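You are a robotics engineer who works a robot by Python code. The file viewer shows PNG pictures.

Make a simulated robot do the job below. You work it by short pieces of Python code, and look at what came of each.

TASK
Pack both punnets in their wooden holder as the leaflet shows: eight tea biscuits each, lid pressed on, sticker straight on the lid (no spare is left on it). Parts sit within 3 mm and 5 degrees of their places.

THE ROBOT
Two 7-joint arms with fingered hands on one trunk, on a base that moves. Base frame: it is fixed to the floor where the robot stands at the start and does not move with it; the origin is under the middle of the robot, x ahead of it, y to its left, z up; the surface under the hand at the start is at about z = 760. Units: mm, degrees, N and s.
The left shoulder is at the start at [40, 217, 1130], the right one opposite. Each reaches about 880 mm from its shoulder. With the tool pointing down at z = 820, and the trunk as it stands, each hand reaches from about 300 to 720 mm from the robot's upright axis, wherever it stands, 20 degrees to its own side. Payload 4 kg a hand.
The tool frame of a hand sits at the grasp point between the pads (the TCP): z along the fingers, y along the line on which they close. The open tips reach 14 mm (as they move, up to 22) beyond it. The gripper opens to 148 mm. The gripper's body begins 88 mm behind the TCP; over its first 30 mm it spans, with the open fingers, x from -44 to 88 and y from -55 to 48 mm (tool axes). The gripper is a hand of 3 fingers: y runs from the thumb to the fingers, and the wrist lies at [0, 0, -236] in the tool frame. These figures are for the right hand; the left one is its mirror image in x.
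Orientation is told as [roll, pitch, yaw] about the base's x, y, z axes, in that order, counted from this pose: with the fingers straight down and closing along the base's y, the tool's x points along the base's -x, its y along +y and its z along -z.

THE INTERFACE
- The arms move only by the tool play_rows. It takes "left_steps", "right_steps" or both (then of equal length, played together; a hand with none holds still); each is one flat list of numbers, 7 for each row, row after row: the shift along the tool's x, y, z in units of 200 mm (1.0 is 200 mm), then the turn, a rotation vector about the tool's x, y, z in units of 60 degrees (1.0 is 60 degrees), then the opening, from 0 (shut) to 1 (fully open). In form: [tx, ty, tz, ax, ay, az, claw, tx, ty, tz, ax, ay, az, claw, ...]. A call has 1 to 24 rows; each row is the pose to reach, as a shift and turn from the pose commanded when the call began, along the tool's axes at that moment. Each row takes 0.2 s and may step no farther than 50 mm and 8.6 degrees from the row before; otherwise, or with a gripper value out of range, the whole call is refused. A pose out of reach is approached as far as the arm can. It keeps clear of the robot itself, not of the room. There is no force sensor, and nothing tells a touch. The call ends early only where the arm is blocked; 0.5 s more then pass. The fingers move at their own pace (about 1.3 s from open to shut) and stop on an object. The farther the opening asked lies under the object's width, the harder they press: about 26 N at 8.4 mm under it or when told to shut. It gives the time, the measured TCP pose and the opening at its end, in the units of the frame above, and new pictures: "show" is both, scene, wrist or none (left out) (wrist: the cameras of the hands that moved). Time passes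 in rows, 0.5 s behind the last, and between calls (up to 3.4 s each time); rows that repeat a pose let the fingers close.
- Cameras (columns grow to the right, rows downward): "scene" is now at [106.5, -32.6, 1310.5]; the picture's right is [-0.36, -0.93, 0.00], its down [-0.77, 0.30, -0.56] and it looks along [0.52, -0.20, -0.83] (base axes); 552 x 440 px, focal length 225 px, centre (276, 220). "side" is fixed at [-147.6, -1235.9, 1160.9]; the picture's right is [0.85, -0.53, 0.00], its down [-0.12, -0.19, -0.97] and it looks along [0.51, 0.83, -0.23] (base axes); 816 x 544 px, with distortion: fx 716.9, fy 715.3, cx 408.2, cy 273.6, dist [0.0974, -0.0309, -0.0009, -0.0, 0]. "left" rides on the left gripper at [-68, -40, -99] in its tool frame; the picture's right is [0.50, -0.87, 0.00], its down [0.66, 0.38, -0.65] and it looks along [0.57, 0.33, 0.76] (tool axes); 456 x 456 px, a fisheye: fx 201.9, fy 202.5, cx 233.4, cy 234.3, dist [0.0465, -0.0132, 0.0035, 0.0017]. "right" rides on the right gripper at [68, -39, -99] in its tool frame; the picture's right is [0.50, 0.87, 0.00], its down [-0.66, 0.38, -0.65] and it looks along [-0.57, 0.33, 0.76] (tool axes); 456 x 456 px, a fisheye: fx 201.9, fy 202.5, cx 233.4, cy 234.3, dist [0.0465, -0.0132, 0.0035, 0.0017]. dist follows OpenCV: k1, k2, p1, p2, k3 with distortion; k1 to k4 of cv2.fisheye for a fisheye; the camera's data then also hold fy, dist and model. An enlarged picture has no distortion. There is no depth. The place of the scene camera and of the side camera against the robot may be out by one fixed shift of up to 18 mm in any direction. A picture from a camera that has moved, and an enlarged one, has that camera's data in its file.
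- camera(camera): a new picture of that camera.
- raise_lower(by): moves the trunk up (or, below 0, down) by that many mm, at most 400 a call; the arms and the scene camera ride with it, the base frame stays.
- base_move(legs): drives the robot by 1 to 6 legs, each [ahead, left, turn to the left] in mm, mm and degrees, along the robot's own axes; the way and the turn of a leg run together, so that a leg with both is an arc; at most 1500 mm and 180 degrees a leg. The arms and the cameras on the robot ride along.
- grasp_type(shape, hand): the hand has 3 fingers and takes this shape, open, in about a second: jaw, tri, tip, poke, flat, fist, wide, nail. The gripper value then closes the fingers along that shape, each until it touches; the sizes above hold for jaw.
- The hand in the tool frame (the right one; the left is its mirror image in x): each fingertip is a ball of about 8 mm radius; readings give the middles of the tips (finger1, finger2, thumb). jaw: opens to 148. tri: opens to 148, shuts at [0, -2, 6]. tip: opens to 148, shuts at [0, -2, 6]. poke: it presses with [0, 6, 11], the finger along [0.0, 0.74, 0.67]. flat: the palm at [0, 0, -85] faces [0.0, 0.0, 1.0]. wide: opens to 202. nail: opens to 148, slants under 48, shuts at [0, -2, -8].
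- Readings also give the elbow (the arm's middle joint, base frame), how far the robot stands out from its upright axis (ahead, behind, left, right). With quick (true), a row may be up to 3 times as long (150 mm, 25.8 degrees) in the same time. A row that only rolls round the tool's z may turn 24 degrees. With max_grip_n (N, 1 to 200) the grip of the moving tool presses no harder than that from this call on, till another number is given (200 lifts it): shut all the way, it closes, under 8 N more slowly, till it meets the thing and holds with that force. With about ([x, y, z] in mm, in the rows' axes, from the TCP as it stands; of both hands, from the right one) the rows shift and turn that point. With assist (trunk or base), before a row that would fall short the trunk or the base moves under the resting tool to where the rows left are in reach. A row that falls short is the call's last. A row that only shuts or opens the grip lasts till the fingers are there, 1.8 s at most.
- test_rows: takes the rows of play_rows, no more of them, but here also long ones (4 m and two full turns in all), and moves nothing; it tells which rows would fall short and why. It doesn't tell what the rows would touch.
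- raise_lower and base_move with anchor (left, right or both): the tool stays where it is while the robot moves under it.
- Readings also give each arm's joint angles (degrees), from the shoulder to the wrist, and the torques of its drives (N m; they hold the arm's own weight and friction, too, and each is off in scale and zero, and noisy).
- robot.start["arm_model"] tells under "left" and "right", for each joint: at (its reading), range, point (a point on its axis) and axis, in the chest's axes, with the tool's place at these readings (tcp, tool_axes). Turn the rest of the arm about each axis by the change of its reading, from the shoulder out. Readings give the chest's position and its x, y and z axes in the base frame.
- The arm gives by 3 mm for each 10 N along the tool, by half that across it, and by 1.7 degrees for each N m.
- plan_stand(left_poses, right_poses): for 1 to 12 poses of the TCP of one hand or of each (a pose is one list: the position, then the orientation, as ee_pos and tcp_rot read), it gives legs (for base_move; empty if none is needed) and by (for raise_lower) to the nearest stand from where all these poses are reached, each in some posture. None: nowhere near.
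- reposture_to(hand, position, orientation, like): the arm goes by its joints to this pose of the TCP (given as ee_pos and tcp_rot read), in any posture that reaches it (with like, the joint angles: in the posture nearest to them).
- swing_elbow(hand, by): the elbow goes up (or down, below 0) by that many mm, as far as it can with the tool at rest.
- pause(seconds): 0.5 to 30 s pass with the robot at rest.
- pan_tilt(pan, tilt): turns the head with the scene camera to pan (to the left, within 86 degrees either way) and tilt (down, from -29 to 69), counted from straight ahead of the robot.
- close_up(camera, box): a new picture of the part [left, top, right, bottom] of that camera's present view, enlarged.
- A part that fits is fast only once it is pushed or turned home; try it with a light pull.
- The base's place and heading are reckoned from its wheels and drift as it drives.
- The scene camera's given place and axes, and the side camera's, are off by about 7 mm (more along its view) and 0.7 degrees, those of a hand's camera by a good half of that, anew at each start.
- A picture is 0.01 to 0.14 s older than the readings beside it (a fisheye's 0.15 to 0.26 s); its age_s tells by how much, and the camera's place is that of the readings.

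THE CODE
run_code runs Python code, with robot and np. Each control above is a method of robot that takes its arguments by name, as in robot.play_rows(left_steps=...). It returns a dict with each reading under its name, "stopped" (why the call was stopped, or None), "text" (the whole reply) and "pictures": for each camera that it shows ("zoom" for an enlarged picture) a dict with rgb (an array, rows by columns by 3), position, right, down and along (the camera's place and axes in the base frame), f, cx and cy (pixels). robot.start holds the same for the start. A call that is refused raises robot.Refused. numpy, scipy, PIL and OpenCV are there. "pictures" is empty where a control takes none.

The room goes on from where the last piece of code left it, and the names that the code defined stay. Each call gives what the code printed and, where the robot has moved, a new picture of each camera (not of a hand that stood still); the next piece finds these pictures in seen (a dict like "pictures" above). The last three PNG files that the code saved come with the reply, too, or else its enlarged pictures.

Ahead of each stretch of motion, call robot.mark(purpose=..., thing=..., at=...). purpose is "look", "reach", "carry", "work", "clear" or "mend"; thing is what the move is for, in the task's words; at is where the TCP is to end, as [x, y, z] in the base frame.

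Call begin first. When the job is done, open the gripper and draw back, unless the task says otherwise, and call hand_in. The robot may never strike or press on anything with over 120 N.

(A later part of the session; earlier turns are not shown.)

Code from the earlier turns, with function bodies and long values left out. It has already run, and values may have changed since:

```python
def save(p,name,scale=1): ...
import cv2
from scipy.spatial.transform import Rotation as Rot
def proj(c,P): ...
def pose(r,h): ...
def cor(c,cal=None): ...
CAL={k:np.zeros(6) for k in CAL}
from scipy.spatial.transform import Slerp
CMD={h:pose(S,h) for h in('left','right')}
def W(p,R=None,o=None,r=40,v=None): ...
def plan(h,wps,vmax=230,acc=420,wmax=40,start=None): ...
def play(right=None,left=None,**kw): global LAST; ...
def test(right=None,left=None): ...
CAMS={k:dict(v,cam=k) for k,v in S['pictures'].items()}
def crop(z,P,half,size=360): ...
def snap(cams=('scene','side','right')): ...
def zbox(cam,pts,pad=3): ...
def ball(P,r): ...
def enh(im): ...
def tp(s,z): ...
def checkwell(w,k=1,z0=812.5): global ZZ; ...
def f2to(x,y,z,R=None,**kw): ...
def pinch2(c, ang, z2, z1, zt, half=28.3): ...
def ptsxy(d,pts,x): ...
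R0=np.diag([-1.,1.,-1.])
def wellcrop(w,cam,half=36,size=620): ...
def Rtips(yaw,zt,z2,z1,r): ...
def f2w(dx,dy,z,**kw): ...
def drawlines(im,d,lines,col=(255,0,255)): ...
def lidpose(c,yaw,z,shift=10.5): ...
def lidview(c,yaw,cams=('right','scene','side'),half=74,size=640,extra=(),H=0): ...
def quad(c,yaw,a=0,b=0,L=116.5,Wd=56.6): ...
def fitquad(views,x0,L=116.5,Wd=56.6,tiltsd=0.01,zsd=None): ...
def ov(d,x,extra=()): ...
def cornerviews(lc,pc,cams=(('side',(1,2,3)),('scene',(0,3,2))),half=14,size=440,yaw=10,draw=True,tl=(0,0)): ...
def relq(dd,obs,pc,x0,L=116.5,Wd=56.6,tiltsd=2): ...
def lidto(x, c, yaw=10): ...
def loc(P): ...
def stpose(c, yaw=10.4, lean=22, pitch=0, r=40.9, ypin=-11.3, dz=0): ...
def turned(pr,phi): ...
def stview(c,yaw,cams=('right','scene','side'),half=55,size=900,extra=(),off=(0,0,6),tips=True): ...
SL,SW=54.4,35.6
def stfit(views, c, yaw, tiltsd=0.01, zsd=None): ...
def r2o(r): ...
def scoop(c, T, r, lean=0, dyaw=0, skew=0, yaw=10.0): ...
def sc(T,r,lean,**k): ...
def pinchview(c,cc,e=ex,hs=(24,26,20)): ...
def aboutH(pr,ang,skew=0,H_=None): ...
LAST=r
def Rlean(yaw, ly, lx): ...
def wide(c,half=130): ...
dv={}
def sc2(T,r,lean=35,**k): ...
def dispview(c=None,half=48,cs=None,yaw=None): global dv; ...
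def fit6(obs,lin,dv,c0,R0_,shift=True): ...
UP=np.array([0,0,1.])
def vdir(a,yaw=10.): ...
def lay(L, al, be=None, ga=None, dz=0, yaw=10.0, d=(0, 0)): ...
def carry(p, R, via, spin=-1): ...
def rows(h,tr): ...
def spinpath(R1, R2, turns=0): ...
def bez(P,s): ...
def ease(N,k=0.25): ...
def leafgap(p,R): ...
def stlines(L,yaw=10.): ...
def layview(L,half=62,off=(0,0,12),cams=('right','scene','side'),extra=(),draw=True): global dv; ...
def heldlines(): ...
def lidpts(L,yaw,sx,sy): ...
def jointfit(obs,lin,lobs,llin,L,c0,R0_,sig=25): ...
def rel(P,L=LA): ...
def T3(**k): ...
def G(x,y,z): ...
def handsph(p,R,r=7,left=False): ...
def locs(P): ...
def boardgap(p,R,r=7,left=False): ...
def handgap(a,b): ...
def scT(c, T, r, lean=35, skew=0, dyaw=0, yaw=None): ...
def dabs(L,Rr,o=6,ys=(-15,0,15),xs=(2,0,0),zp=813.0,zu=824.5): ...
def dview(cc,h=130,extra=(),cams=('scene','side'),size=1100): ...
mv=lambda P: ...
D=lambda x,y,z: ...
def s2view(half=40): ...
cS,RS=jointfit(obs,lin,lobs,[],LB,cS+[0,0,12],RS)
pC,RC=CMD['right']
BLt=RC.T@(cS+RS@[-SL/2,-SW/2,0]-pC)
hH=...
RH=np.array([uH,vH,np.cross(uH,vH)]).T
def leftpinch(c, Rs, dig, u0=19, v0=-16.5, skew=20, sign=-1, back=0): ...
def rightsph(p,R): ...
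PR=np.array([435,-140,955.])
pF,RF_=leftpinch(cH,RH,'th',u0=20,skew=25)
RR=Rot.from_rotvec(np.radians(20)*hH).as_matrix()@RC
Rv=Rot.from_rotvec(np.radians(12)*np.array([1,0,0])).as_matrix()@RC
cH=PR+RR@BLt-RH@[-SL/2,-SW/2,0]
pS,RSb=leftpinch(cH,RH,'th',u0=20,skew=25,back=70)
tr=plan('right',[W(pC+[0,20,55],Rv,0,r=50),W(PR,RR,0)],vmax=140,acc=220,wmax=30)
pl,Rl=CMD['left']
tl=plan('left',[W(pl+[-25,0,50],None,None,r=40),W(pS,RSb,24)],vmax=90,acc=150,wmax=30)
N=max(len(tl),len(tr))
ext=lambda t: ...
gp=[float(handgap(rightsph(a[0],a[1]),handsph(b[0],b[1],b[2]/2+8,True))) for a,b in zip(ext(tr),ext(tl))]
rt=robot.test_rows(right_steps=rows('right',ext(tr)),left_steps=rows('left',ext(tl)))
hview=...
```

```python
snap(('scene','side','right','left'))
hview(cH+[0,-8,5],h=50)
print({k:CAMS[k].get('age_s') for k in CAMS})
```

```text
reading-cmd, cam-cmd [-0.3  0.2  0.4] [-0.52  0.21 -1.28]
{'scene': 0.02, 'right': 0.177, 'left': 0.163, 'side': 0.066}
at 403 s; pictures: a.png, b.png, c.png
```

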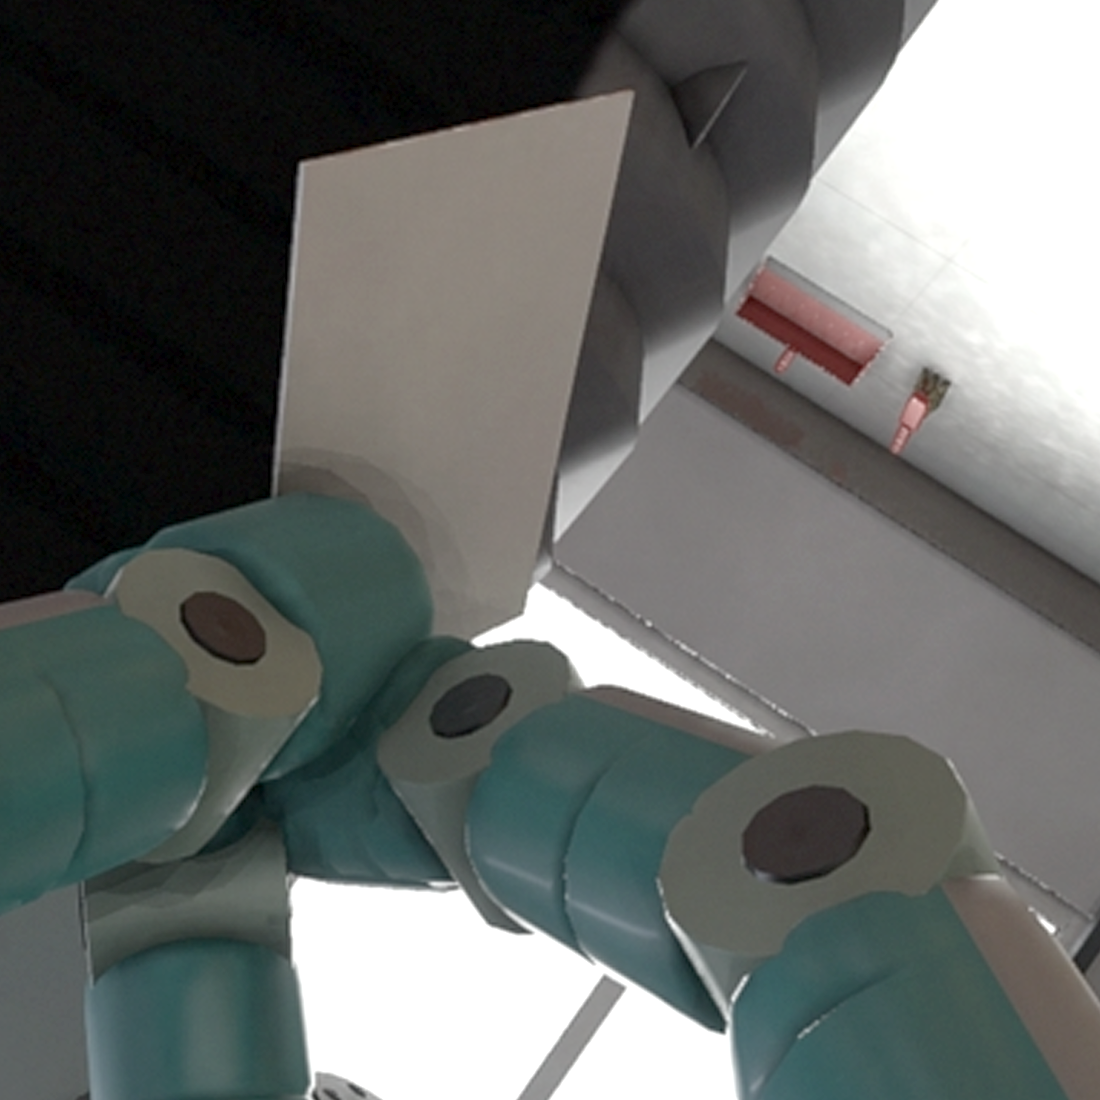

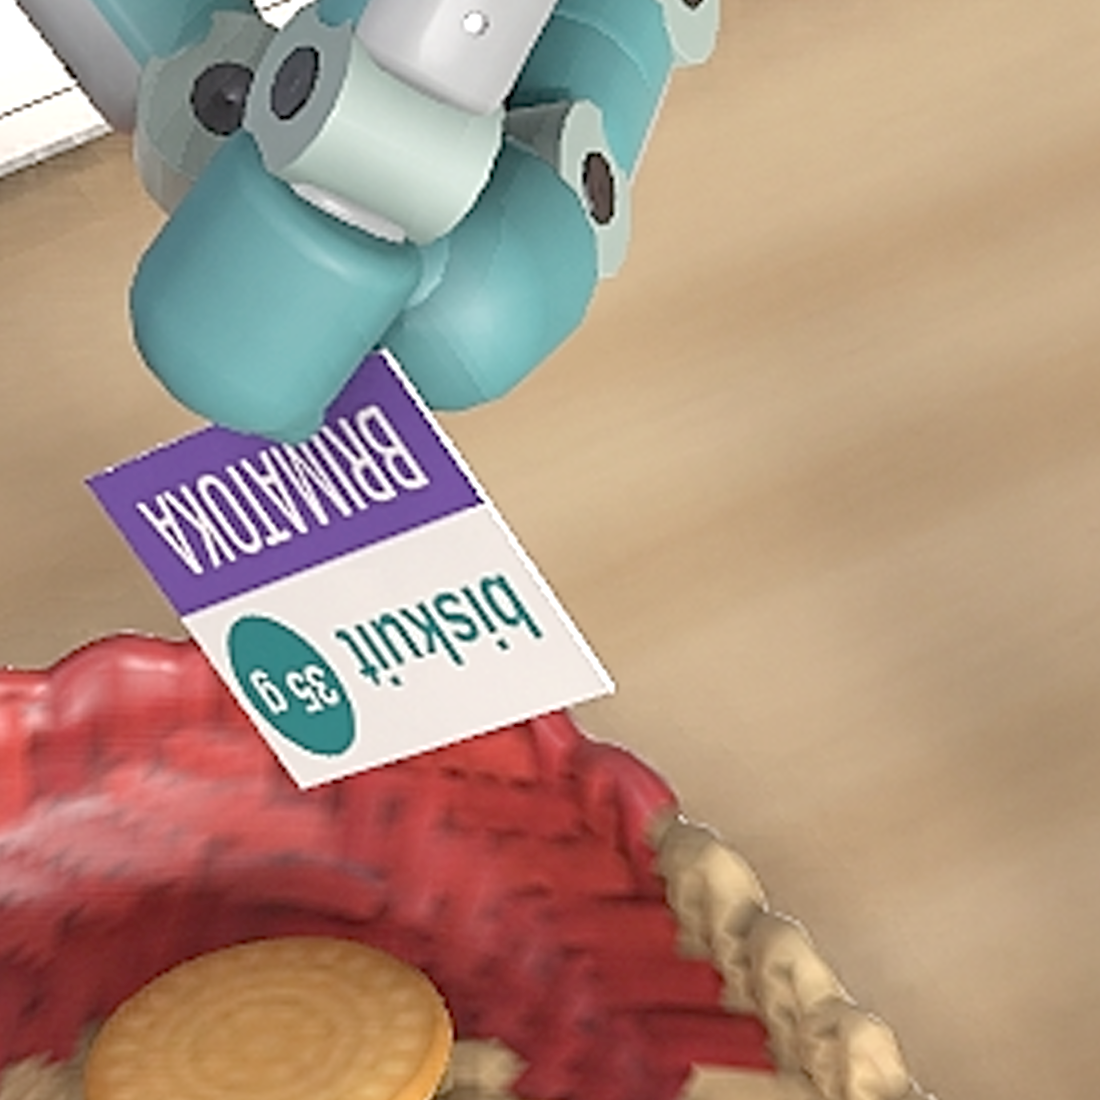

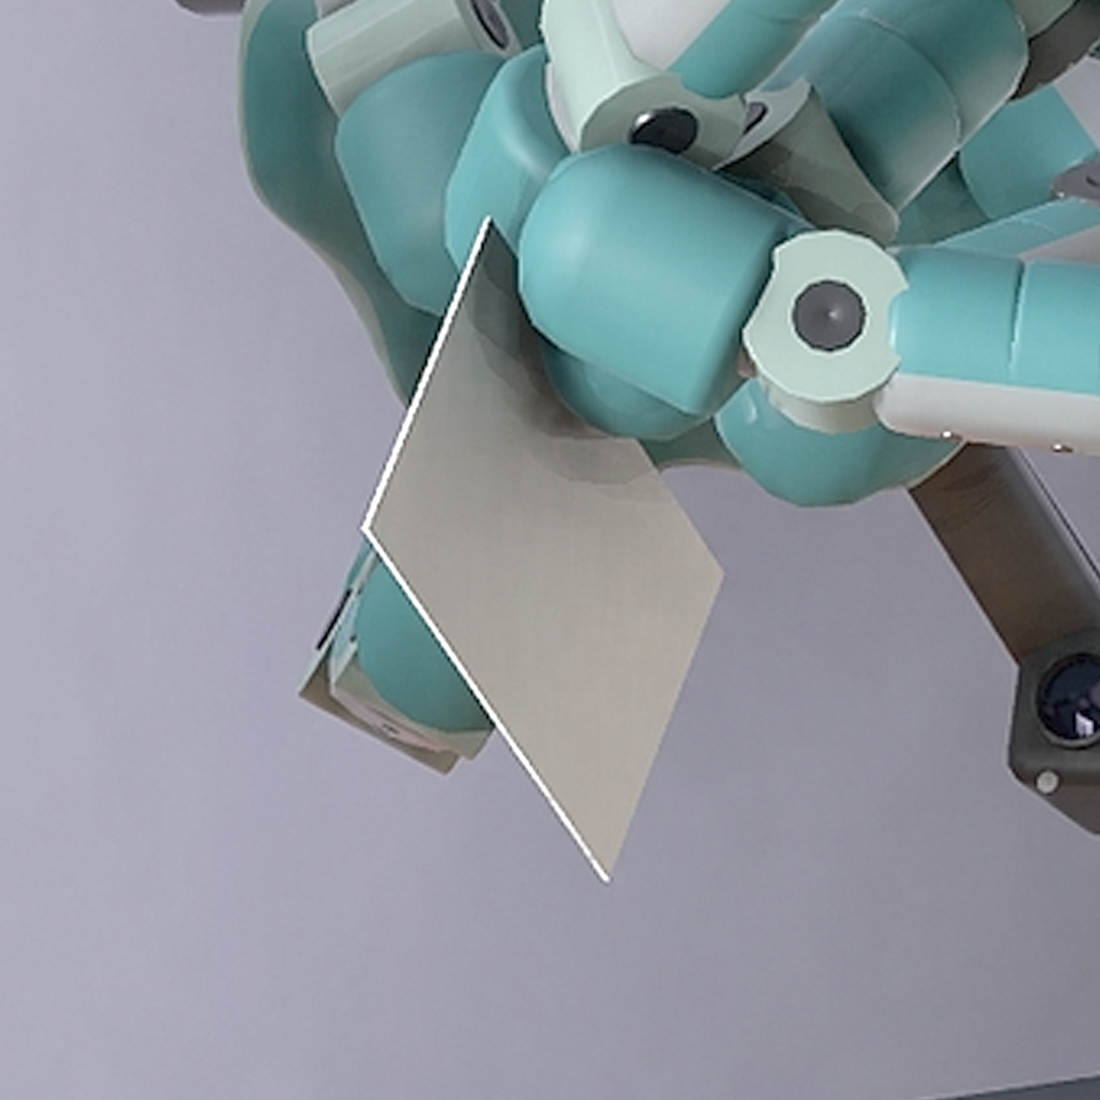

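```python
obs=[('right',(1,-1),(300,161)),('right',(1,1),(633,90)),('right',(-1,1),(524,613)),
     ('scene',(-1,-1),(385,349)),('scene',(1,-1),(84,481)),('scene',(1,1),(303,790)),('scene',(-1,1),(612,691)),('scene',(-1,None),(484,503)),('scene',(1,None),(181,616)),
     ('side',(-1,-1),(487,216)),('side',(-1,1),(363,528)),('side',(1,1),(605,882)),('side',(1,-1),(720,574))]
lin=[('right',(1,-1),(-1,-1),(272,497)),('right',(-1,1),(-1,-1),(472,640))]
cS,RS=fit6(obs,lin,dv,cH,RH)
print(cS,RS)
pC,RC=CMD['right']
print('tips in sticker frame',(pC+np.array(LAST['right_fingertips'])@RC.T-cS)@RS,'up',RS[2])
RSPH=rightsph(pC,RC)
for u0,v0,sks in((19.5,-16.5,(10,25,35,45)),(21,-16.5,(25,35)),(19,16.5,(25,45))):
    for sk in sks:
        for dig in('th',):
            a=leftpinch(cS,RS,dig,u0=u0,v0=v0,skew=sk); L=handsph(*a,17,True)
            print(u0,v0,sk,dig,handgap(L,RSPH),handgap(handsph(*a,8,True),RSPH),'low',int((L[0][:,2]-L[1]).min()),'rpy',np.round(Rot.from_matrix(a[1]@R0.T).as_euler('xyz',degrees=True)),'wrist',np.round(a[0]+a[1]@[0,0,-236]))
```

```text
res [ 0.2 -0.8 -3.7 -1.7  0.6  1.5 -3.5  4.3 -0.2  0.5  2.9 -4.2  1.7 -0.9 -0.9  0.9  1.  -1.3  3.1  0.4 -1.   1.1 -3.6 -0.9  1.1 -1.1  2.3  1.1  0.7 -0.7 -3.7
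  2.2  1.2  1.6  1.1] vb -2.3512787974766125 shifts [  7.46  -6.99 -37.02  22.29  11.57  16.28]
[ 421.37 -137.73  935.5 ] [[ 0.6  -0.6  -0.52]
 [ 0.35 -0.38  0.85]
 [-0.71 -0.7  -0.02]]
tips in sticker frame [[-19.21 -21.63  -9.5 ]
 [-10.53 -28.36   2.6 ]
 [ -6.39 -17.89  -7.89]] up [-0.71 -0.7  -0.02]
19.5 -16.5 10 th -6.5 -5.7 low 907 rpy [-2. 56. 30.] wrist [ 612.  -18. 1070.]
19.5 -16.5 25 th -4.1 -4.6 low 883 rpy [-3. 71. 28.] wrist [ 637.   -4. 1014.]
19.5 -16.5 35 th -3.6 -3.6 low 861 rpy [-7. 81. 25.] wrist [646.   1. 973.]
19.5 -16.5 45 th -3.0 -1.7 low 841 rpy [-118.   89.  -86.] wrist [649.   2. 931.]
21 -16.5 25 th -3.5 -4.2 low 882 rpy [-3. 71. 28.] wrist [ 638.   -3. 1012.]
21 -16.5 35 th -3.0 -2.8 low 860 rpy [-7. 81. 25.] wrist [647.   1. 972.]
19 16.5 25 th 15.4 18.2 low 633 rpy [-179.  -21. -149.] wrist [ 353. -186.  684.]
19 16.5 45 th 15.4 18.2 low 618 rpy [-179.   -1. -149.] wrist [ 423. -143.  668.]
at 403 s; pictures: none, as the robot has not moved
```

```python
PV=cS+RS@[-17,-17.8,0]; print('pivot in tool',RC.T@(PV-pC))
def rightsph(p,R):
    T=np.array(LAST['right_fingertips']); C,rad=handsph(p,R,1)
    return np.vstack([C,p+T@R.T]),np.r_[rad,[10.5]*3]
zR=RC[:,2]; axR=np.cross(zR,-UP); axR/=np.linalg.norm(axR)
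def tilted(a):
    Q=Rot.from_rotvec(np.radians(a)*axR).as_matrix(); return PV+Q@(pC-PV),Q@RC
def lp(mis,sk,u0=19.5,back=0,c=None,Rs=None):
    c=cS if c is None else c; Rs=RS if Rs is None else Rs
    p,R=leftpinch(c,Rs,'th',u0=u0,skew=sk); P=c+Rs@[u0,-16.5,0]
    w=-R[:,2]; ax=np.cross(w,Rs[:,2]); Q=Rot.from_rotvec(np.radians(mis)*ax).as_matrix()
    R=Q@R; return P+Q@(p-P)-back*R[:,2],R
for a in(0,15,25,35):
    S=rightsph(*tilted(a))
    print('tilt',a,[[float(handgap(handsph(*lp(mis,sk),17,True),S)) for sk in(15,25,35)] for mis in(0,12,24)])
(C1,r1),(C2,r2)=handsph(*lp(0,25),17,True),rightsph(pC,RC)
Dm=np.linalg.norm(C1[:,None]-C2[None],axis=2)-r1[:,None]-r2[None]
for k in np.argsort(Dm.ravel())[:6]:
    i,j=np.unravel_index(k,Dm.shape); print(i,j,round(Dm[i,j],1),np.round((C1[i]-cS)@RS),np.round((C2[j]-cS)@RS))
```

```text
pivot in tool [-11.58   1.31   8.57]
tilt 0 [[-5.6, -3.6, -3.3], [-5.2, -3.5, -3.5], [-4.6, -4.0, -3.9]]
tilt 15 [[-5.3, -2.7, -1.6], [-5.0, -3.3, -1.5], [-4.4, -3.8, -2.5]]
tilt 25 [[-5.2, -2.5, -1.2], [-4.9, -3.2, -1.2], [-4.4, -3.7, -2.2]]
tilt 35 [[-5.1, -2.8, -0.6], [-4.9, -3.1, -0.9], [-4.6, -3.7, -2.0]]
18 36 -3.6 [  5. -28.  10.] [ -2. -29.  -5.]
19 37 -3.5 [  4. -33.  12.] [ -0. -34.  -5.]
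18 37 -3.4 [  5. -28.  10.] [ -0. -34.  -5.]
17 36 -3.2 [  6. -23.   8.] [ -2. -29.  -5.]
18 60 -3.1 [  5. -28.  10.] [-11. -28.   3.]
19 60 -3.0 [  4. -33.  12.] [-11. -28.   3.]
at 403 s; pictures: none, as the robot has not moved
```

```python
def swung(a):
    Q=Rot.from_rotvec(np.radians(a)*RS[:,2]).as_matrix(); return PV+Q@(pC-PV),Q@RC
for a in(-55,-45,-35,-25,25):
    q=swung(a); S=rightsph(*q)
    print('swing',a,'tool z',q[1][:,2],[[float(handgap(handsph(*lp(mis,sk),16,True),S)) for sk in(15,25,35)] for mis in(0,12)],'tips',np.round((q[0]+np.array(LAST['right_fingertips'])@q[1].T-cS)@RS).tolist())
trr=[(*swung(-45*s),0) for s in ease(9,.3)]
a=lp(0,25,back=45); b=lp(0,25)
tl=plan('left',[W(a[0],a[1],20),W(b[0],b[1],16)]); test(right=trr,left=tl)
```

```text
swing -55 tool z [-0.24  0.71 -0.66] [[0.7, 2.1, 3.2], [1.3, 1.9, 2.5]] tips [[-21.0, -18.0, -9.0], [-22.0, -29.0, 3.0], [-11.0, -27.0, -8.0]]
swing -45 tool z [-0.34  0.65 -0.68] [[-0.1, 1.1, 2.0], [0.2, 0.8, 1.3]] tips [[-21.0, -19.0, -9.0], [-20.0, -30.0, 3.0], [-10.0, -25.0, -8.0]]
swing -35 tool z [-0.44  0.59 -0.67] [[-0.9, 0.3, 1.1], [-0.7, -0.2, 0.3]] tips [[-21.0, -20.0, -9.0], [-18.0, -30.0, 3.0], [-8.0, -24.0, -8.0]]
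swing -25 tool z [-0.54  0.53 -0.65] [[-2.4, -1.1, -0.4], [-1.5, -1.1, -0.5]] tips [[-21.0, -20.0, -9.0], [-16.0, -30.0, 3.0], [-7.0, -22.0, -8.0]]
swing 25 tool z [-0.9   0.32 -0.29] [[-19.9, -11.6, -7.1], [-16.8, -11.5, -7.3]] tips [[-17.0, -22.0, -9.0], [-7.0, -25.0, 3.0], [-7.0, -13.0, -8.0]]
9 rows: left hand would fall short: row 5, 6 (row 5: the arm is stretched; short by 4.0 mm and 3.0 degrees; another posture of the arm reaches the last pose; with assist the robot looks for a place from which the rows are in reach)
left fingertips at the last pose, as now bent (base frame): [[442.0, -110.0, 916.0], [432.0, -116.0, 948.0], [452.0, -139.0, 932.0]]
right fingertips at the last pose, as now bent (base frame): [[424.0, -148.0, 963.0], [426.0, -131.0, 969.0], [434.0, -139.0, 960.0]]
at 407 s; pictures: scene, side
```

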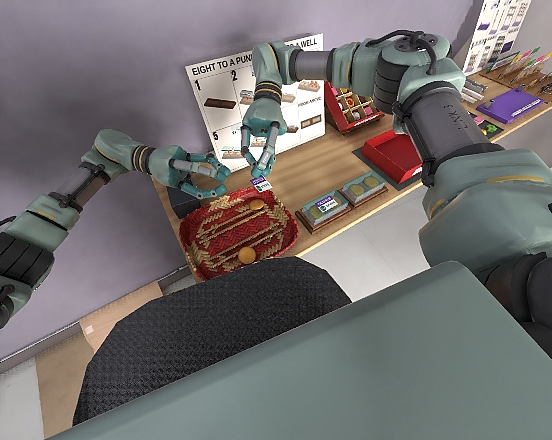

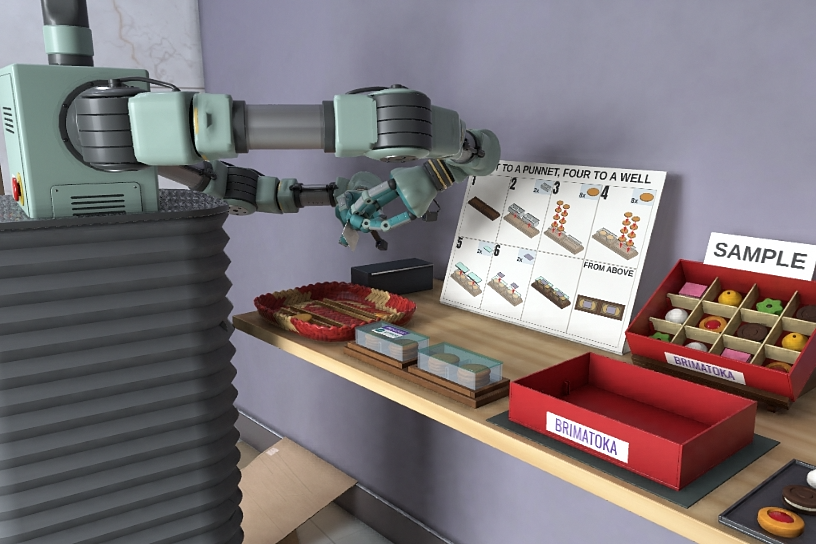

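```python
PVn=np.array([468,-78,962.])
def yawed(s,ang=-105):
    Q=Rot.from_euler('z',ang*s,degrees=True).as_matrix(); o=PV+(PVn-PV)*s
    return Q,o
Q,o=yawed(1); cN=o+Q@(cS-PV); RN=Q@RS; pRn=o+Q@(pC-PV); RRn=Q@RC
def tlp(c,Rs,sk=28,u0=-18.5,v0=15.8,back=0): return leftpinch(c,Rs,'f2',u0=u0,v0=v0,skew=-sk,back=back)
for sk in(15,25,35):
    a=tlp(cN,RN,sk); L=handsph(*a,18,True)
    print(sk,handgap(L,rightsph(pRn,RRn)),'low',int((L[0][:,2]-L[1]).min()),'wrist',np.round(a[0]+a[1]@[0,0,-236]),'z',a[1][:,2])
ss=ease(22,.3)
tr=[(yawed(s)[1]+yawed(s)[0]@(pC-PV),yawed(s)[0]@RC,0) for s in ss]
pl,Rl=CMD['left']; pS,RSb=tlp(cN,RN,25,back=60)
fL=Slerp([0,1],Rot.from_matrix([Rl,RSb])); print('left turn',np.degrees(Rot.from_matrix(Rl.T@RSb).magnitude()))
tl=[(bez([pl,pl+[10,90,0],pS+[0,50,0],pS],s),fL(s).as_matrix(),24) for s in ss]
print([float(handgap(rightsph(a[0],a[1]),handsph(b[0],b[1],20,True))) for a,b in zip(tr,tl)])
print([int((lambda C,r:(C[:,2]-r).min())(*handsph(b[0],b[1],20,True))) for b in tl])
print([tuple(map(int,boardgap(b[0],b[1],20,True))) for b in tl][::3],[int(boardgap(a[0],a[1],7)[0]) for a in tr][::3])
b=tlp(cN,RN,25)
test(right=tr,left=tl+[(b[0]*.5+pS*.5,b[1],20),(b[0],b[1],20)])
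```

```text
15 16.4 low 770 wrist [398. 147. 821.] z [ 0.26 -0.83  0.49]
25 16.4 low 809 wrist [394. 164. 859.] z [ 0.27 -0.9   0.33]
35 16.0 low 850 wrist [392. 175. 900.] z [ 0.28 -0.95  0.16]
left turn 83.6661510979426
[40.0, 43.0, 48.4, 56.3, 66.6, 78.7, 90.2, 97.6, 103.2, 107.7, 110.8, 112.7, 113.0, 111.9, 108.2, 101.5, 94.6, 88.3, 82.9, 78.9, 76.4, 75.6]
[859, 860, 861, 863, 864, 866, 867, 868, 869, 867, 864, 861, 859, 847, 835, 823, 812, 804, 797, 792, 790, 789]
[(123, 99), (139, 108), (174, 135), (212, 178), (235, 200), (234, 219), (227, 232), (224, 236)] [108, 123, 144, 172, 208, 218, 218, 218]
24 rows: every row is in reach
left fingertips at the last pose, as now bent (base frame): [[470.0, -54.0, 922.0], [440.0, -57.0, 938.0], [468.0, -43.0, 954.0]]
right fingertips at the last pose, as now bent (base frame): [[459.0, -81.0, 966.0], [474.0, -90.0, 963.0], [462.0, -87.0, 955.0]]
at 410 s; pictures: scene, side
```

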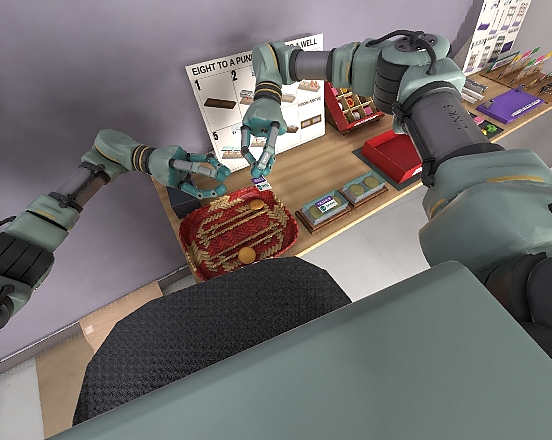

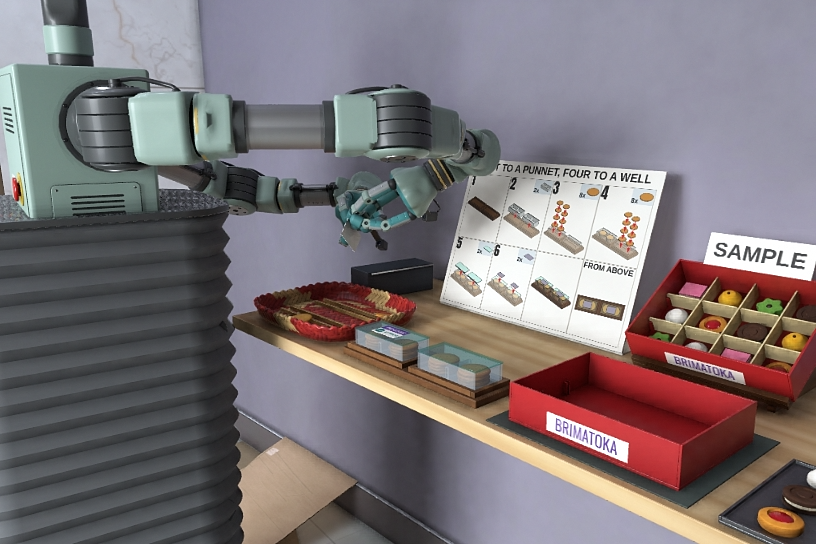

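```python
PVn=np.array([470,-78,1002.])
Q,o=yawed(1); cN=o+Q@(cS-PV); RN=Q@RS
ss=ease(24,.35)
tr=[(yawed(s)[1]+yawed(s)[0]@(pC-PV),yawed(s)[0]@RC,0) for s in ss]
pl,Rl=CMD['left']; pS,RSb=tlp(cN,RN,25,back=50)
fL=Slerp([0,1],Rot.from_matrix([Rl,RSb]))
tl=[(bez([pl,pl+[10,80,10],pS+[0,45,0],pS],s),fL(s).as_matrix(),24) for s in ss]
gp=min(float(handgap(rightsph(a[0],a[1]),handsph(b[0],b[1],20,True))) for a,b in zip(tr,tl)); print(gp)
rt=robot.test_rows(right_steps=rows('right',tr),left_steps=rows('left',tl)); print(rt['text'])
if 'every row is in reach' in rt['text'] and gp>25:
    robot.mark(purpose='mend',thing='second sticker (pass it to the left hand)',at=list(map(float,tr[-1][0])))
    r=play(right=tr,left=tl)
    snap(('scene','side','right','left'))
    def stl(c,Rs): return [np.array([c+Rs@[a*SL/2,b*SW/2,0] for a,b in((-1,-1),(1,-1),(1,1),(-1,1),(-1,-1))])]
    hview(cN+[0,8,5],h=60,cams=('left','scene','side'),extra=stl(cN,RN))
```

```text
39.7
every row is in reach
left fingertips at the last pose, as now bent (base frame): [[458.0, -9.0, 945.0], [429.0, -12.0, 962.0], [456.0, 2.0, 978.0]]
right fingertips at the last pose, as now bent (base frame): [[461.0, -81.0, 1007.0], [476.0, -91.0, 1003.0], [463.0, -87.0, 995.0]]
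t 418.8 stopped None | right [463.3 -89.9 997.2] rpy [-17.1, -57.2, 67.3] w 0.3 | err [-0.29  0.03  0.29] [0.09 0.17 0.26]
   tips [[-13.5, 5.7, -0.8], [-8.0, -10.1, 4.4], [0.0, 1.6, 3.1]] q [90.4, 58.0, -92.5, 141.3, -151.0, 52.8, 121.5] tq [11.76, -0.89, 5.8, 0.53, -0.5, -0.45, -0.11] chest [5.4, -0.1, 1127.7]
t 418.8 stopped None | left [445.9  -0.1 959.4] rpy [-112.5, 29.0, 5.5] w 23.6 | err [-1.24  3.46 -1.56] [-0.08 -0.25  0.06]
   tips [[-17.0, 10.8, 5.6], [17.3, 9.7, 6.2], [0.4, -20.3, 6.5]] q [13.5, 23.0, -25.4, 111.5, -68.7, 43.3, -59.8] tq [8.87, 4.02, 4.7, 3.7, 0.32, 0.13, -0.02] chest [5.4, -0.1, 1127.7]
reading-cmd, cam-cmd [-0.29  0.03  0.29] [-1.57  0.1  -1.14]
at 423 s; pictures: scene, right, left, side, a.png, b.png, c.png
```

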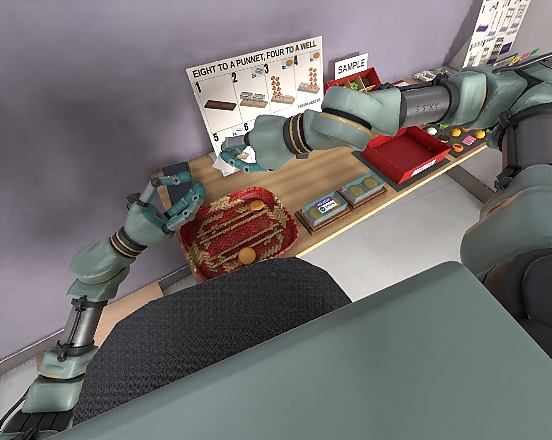

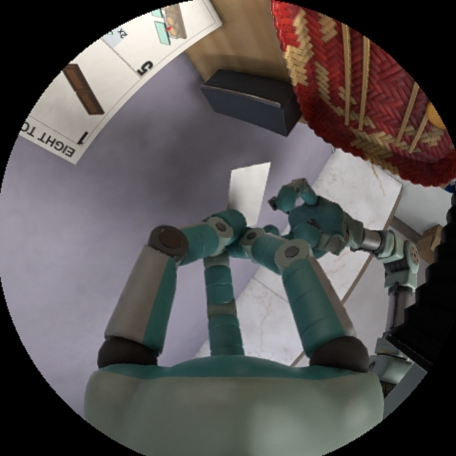

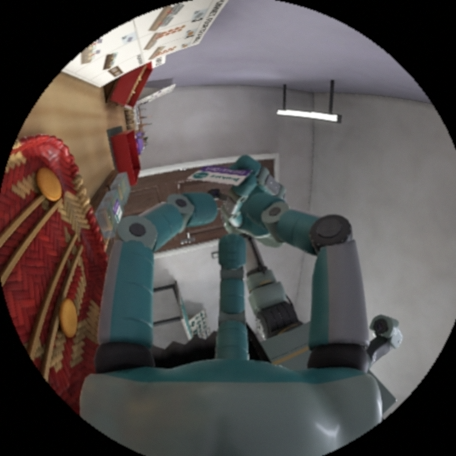

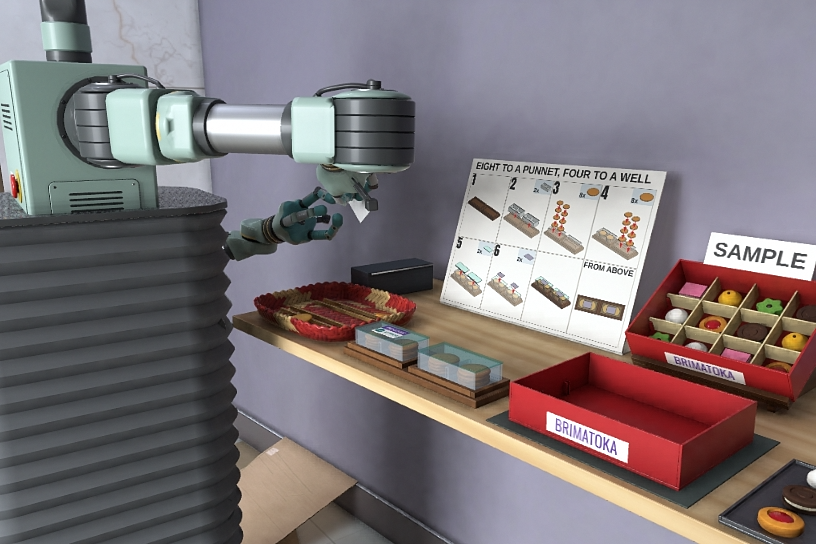

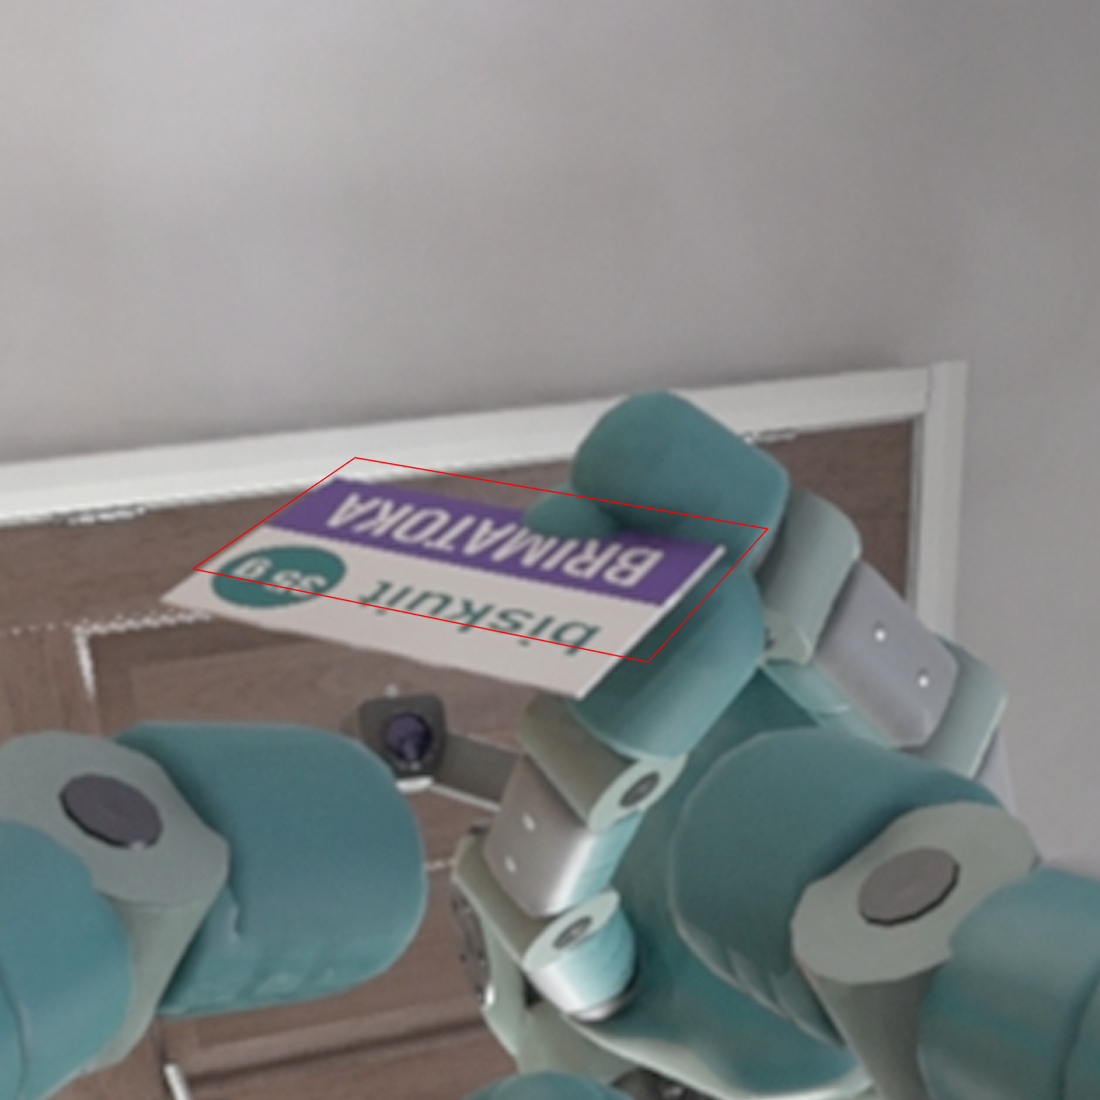

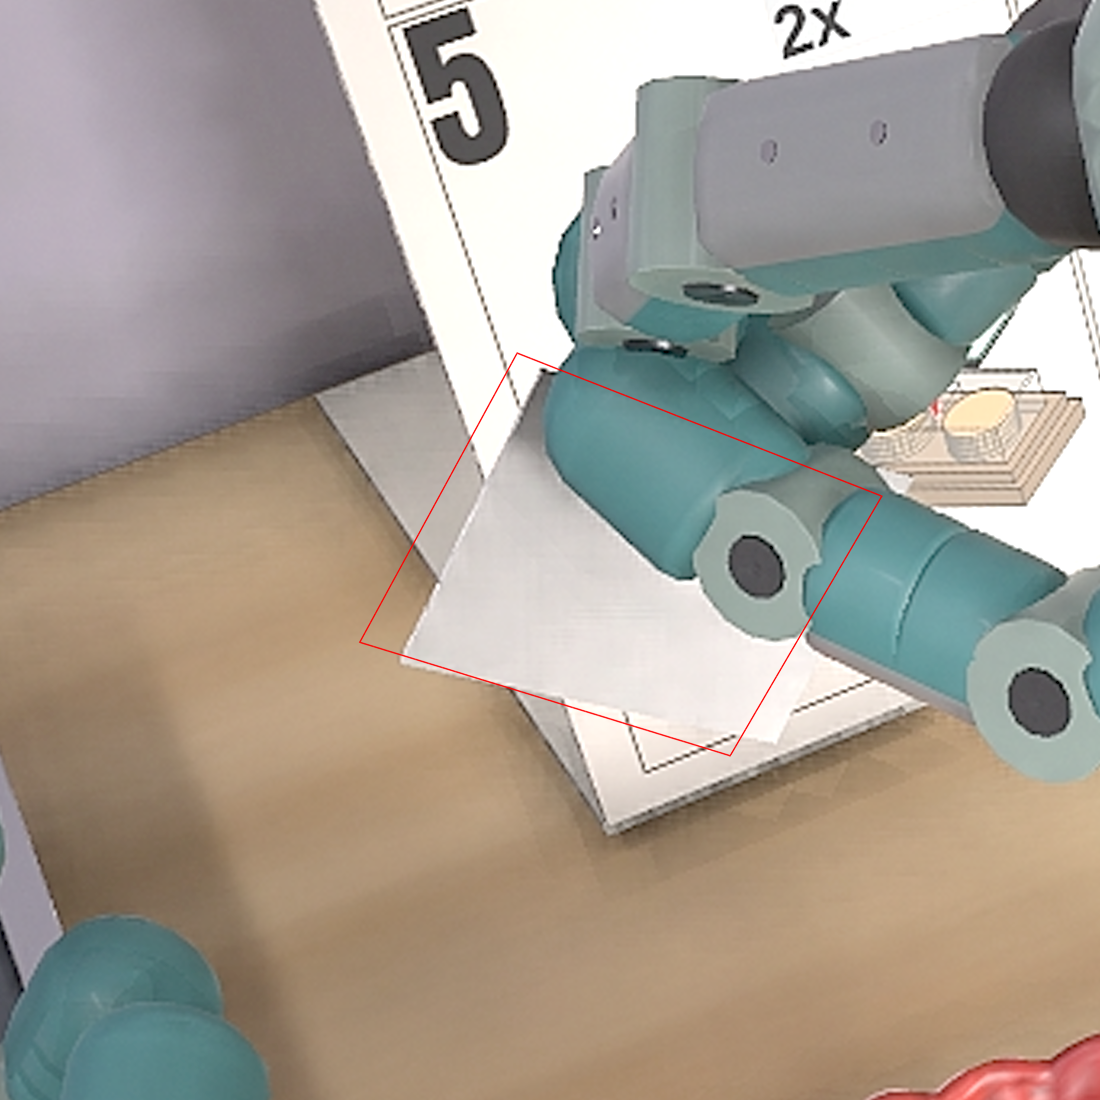

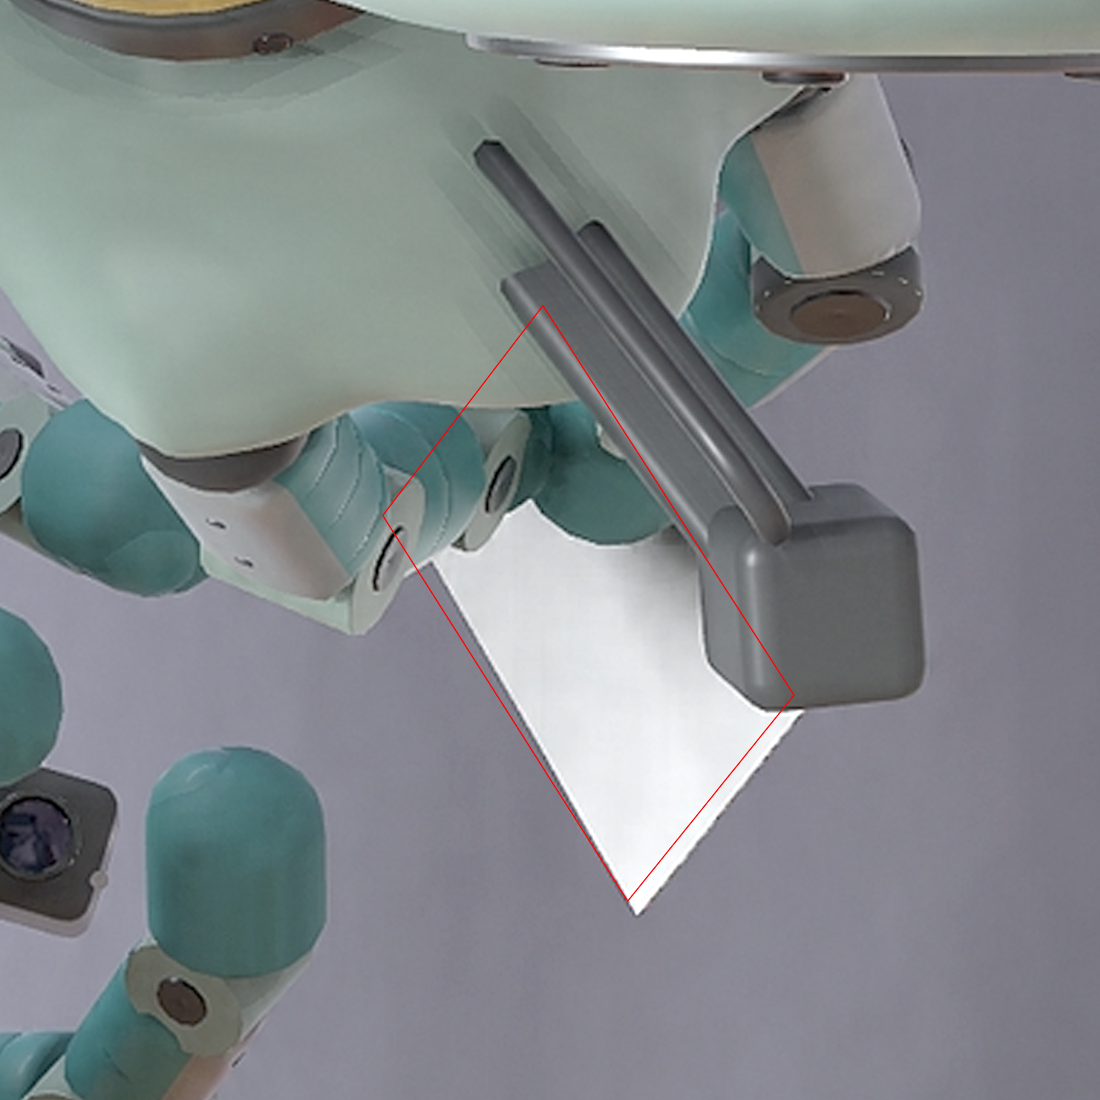

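```python
print(CAL)
obs=[('left',(1,-1),(328,476)),('left',(-1,-1),(721,545)),('left',(-1,1),(577,697)),('left',(1,1),(163,599)),('left',(-1,None),(658,606)),('left',(1,None),(265,528)),
     ('scene',(-1,1),(400,661)),('scene',(1,1),(777,743)),('scene',(-1,-1),(542,371)),('scene',(1,-1),(912,479)),('side',(1,1),(637,915))]
lin=[('side',(1,1),(-1,1),(430,564)),('side',(1,1),(1,-1),(803,712))]
cS,RS=fit6(obs,lin,dv,cN,RN); print(cS,RS,cS-cN,np.degrees(Rot.from_matrix(RS@RN.T).as_rotvec()))
def ltips(p=None,R=None):
    if p is None: p,R=pose(LAST,'left')
    return p+np.array(LAST['left_fingertips'])@R.T
def hview2(cc,h=60,cams=('left','scene','side'),extra=(),T=None):
    T=ltips() if T is None else T
    for cam,n in zip(cams,'abc'):
        z=zbox(cam,ball(cc,h+12),3); d=crop(z,cc,h,1100); dv[cam]=d; im=drawlines(enh(d['rgb']).copy(),d,list(extra),(255,0,0)); cm=cor(d)
        for t in T:
            uv=proj(cm,t)[0]; rr=8*cm['f']/((t-cm['position'])@cm['along'])
            cv2.circle(im,tuple(np.round((uv-.5)*16).astype(int)),int(rr*16),(255,255,0),1,cv2.LINE_AA,4); cv2.circle(im,tuple(np.round((uv-.5)*16).astype(int)),32,(255,255,0),-1,cv2.LINE_AA,4)
        save(im,n+'.png')
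snap(('scene','side','left'))
hview2((cS+RS@[-18,16,0]+ltips().mean(0))/2,h=62,extra=stl(cS,RS))
print('left tips in sticker frame',(ltips()-cS)@RS)
```

```text
{'scene': array([13.75,  7.88,  1.23, -0.38,  0.46,  0.64]), 'side': array([ 4.34,  4.77, -5.9 , -0.21,  0.14,  0.22]), 'left': array([ 0.17, -0.18, -2.4 , -0.11, -0.31,  0.12]), 'right': array([ 0.28,  0.51, -2.26,  0.34,  0.14,  0.07])}
res [ 0.4  0.6 -0.5  1.3  1.1 -1.5 -1.3 -0.3  1.9  0.2 -1.5 -0.5  0.7 -0.6  1.1  3.3 -1.4 -3.6  0.4  1.4  3.9 -1.5  4.6  0.6 -1.   0.9 -2.5 -1.5  1.  -2.3  1.1] vb -2.4622313894177683 shifts [ -9.97   8.52 -24.86 -14.98   9.67 -22.85]
[467.24 -83.24 974.78] [[ 0.18 -0.25  0.95]
 [-0.72  0.63  0.3 ]
 [-0.68 -0.73 -0.07]] [-2.06 -5.89 -2.63] [-3.67  1.76  1.2 ]
left tips in sticker frame [[-34.75  71.98  15.63]
 [-49.81  64.47 -14.28]
 [-65.81  54.53  14.55]]
at 429 s; pictures: a.png, b.png, c.png
```

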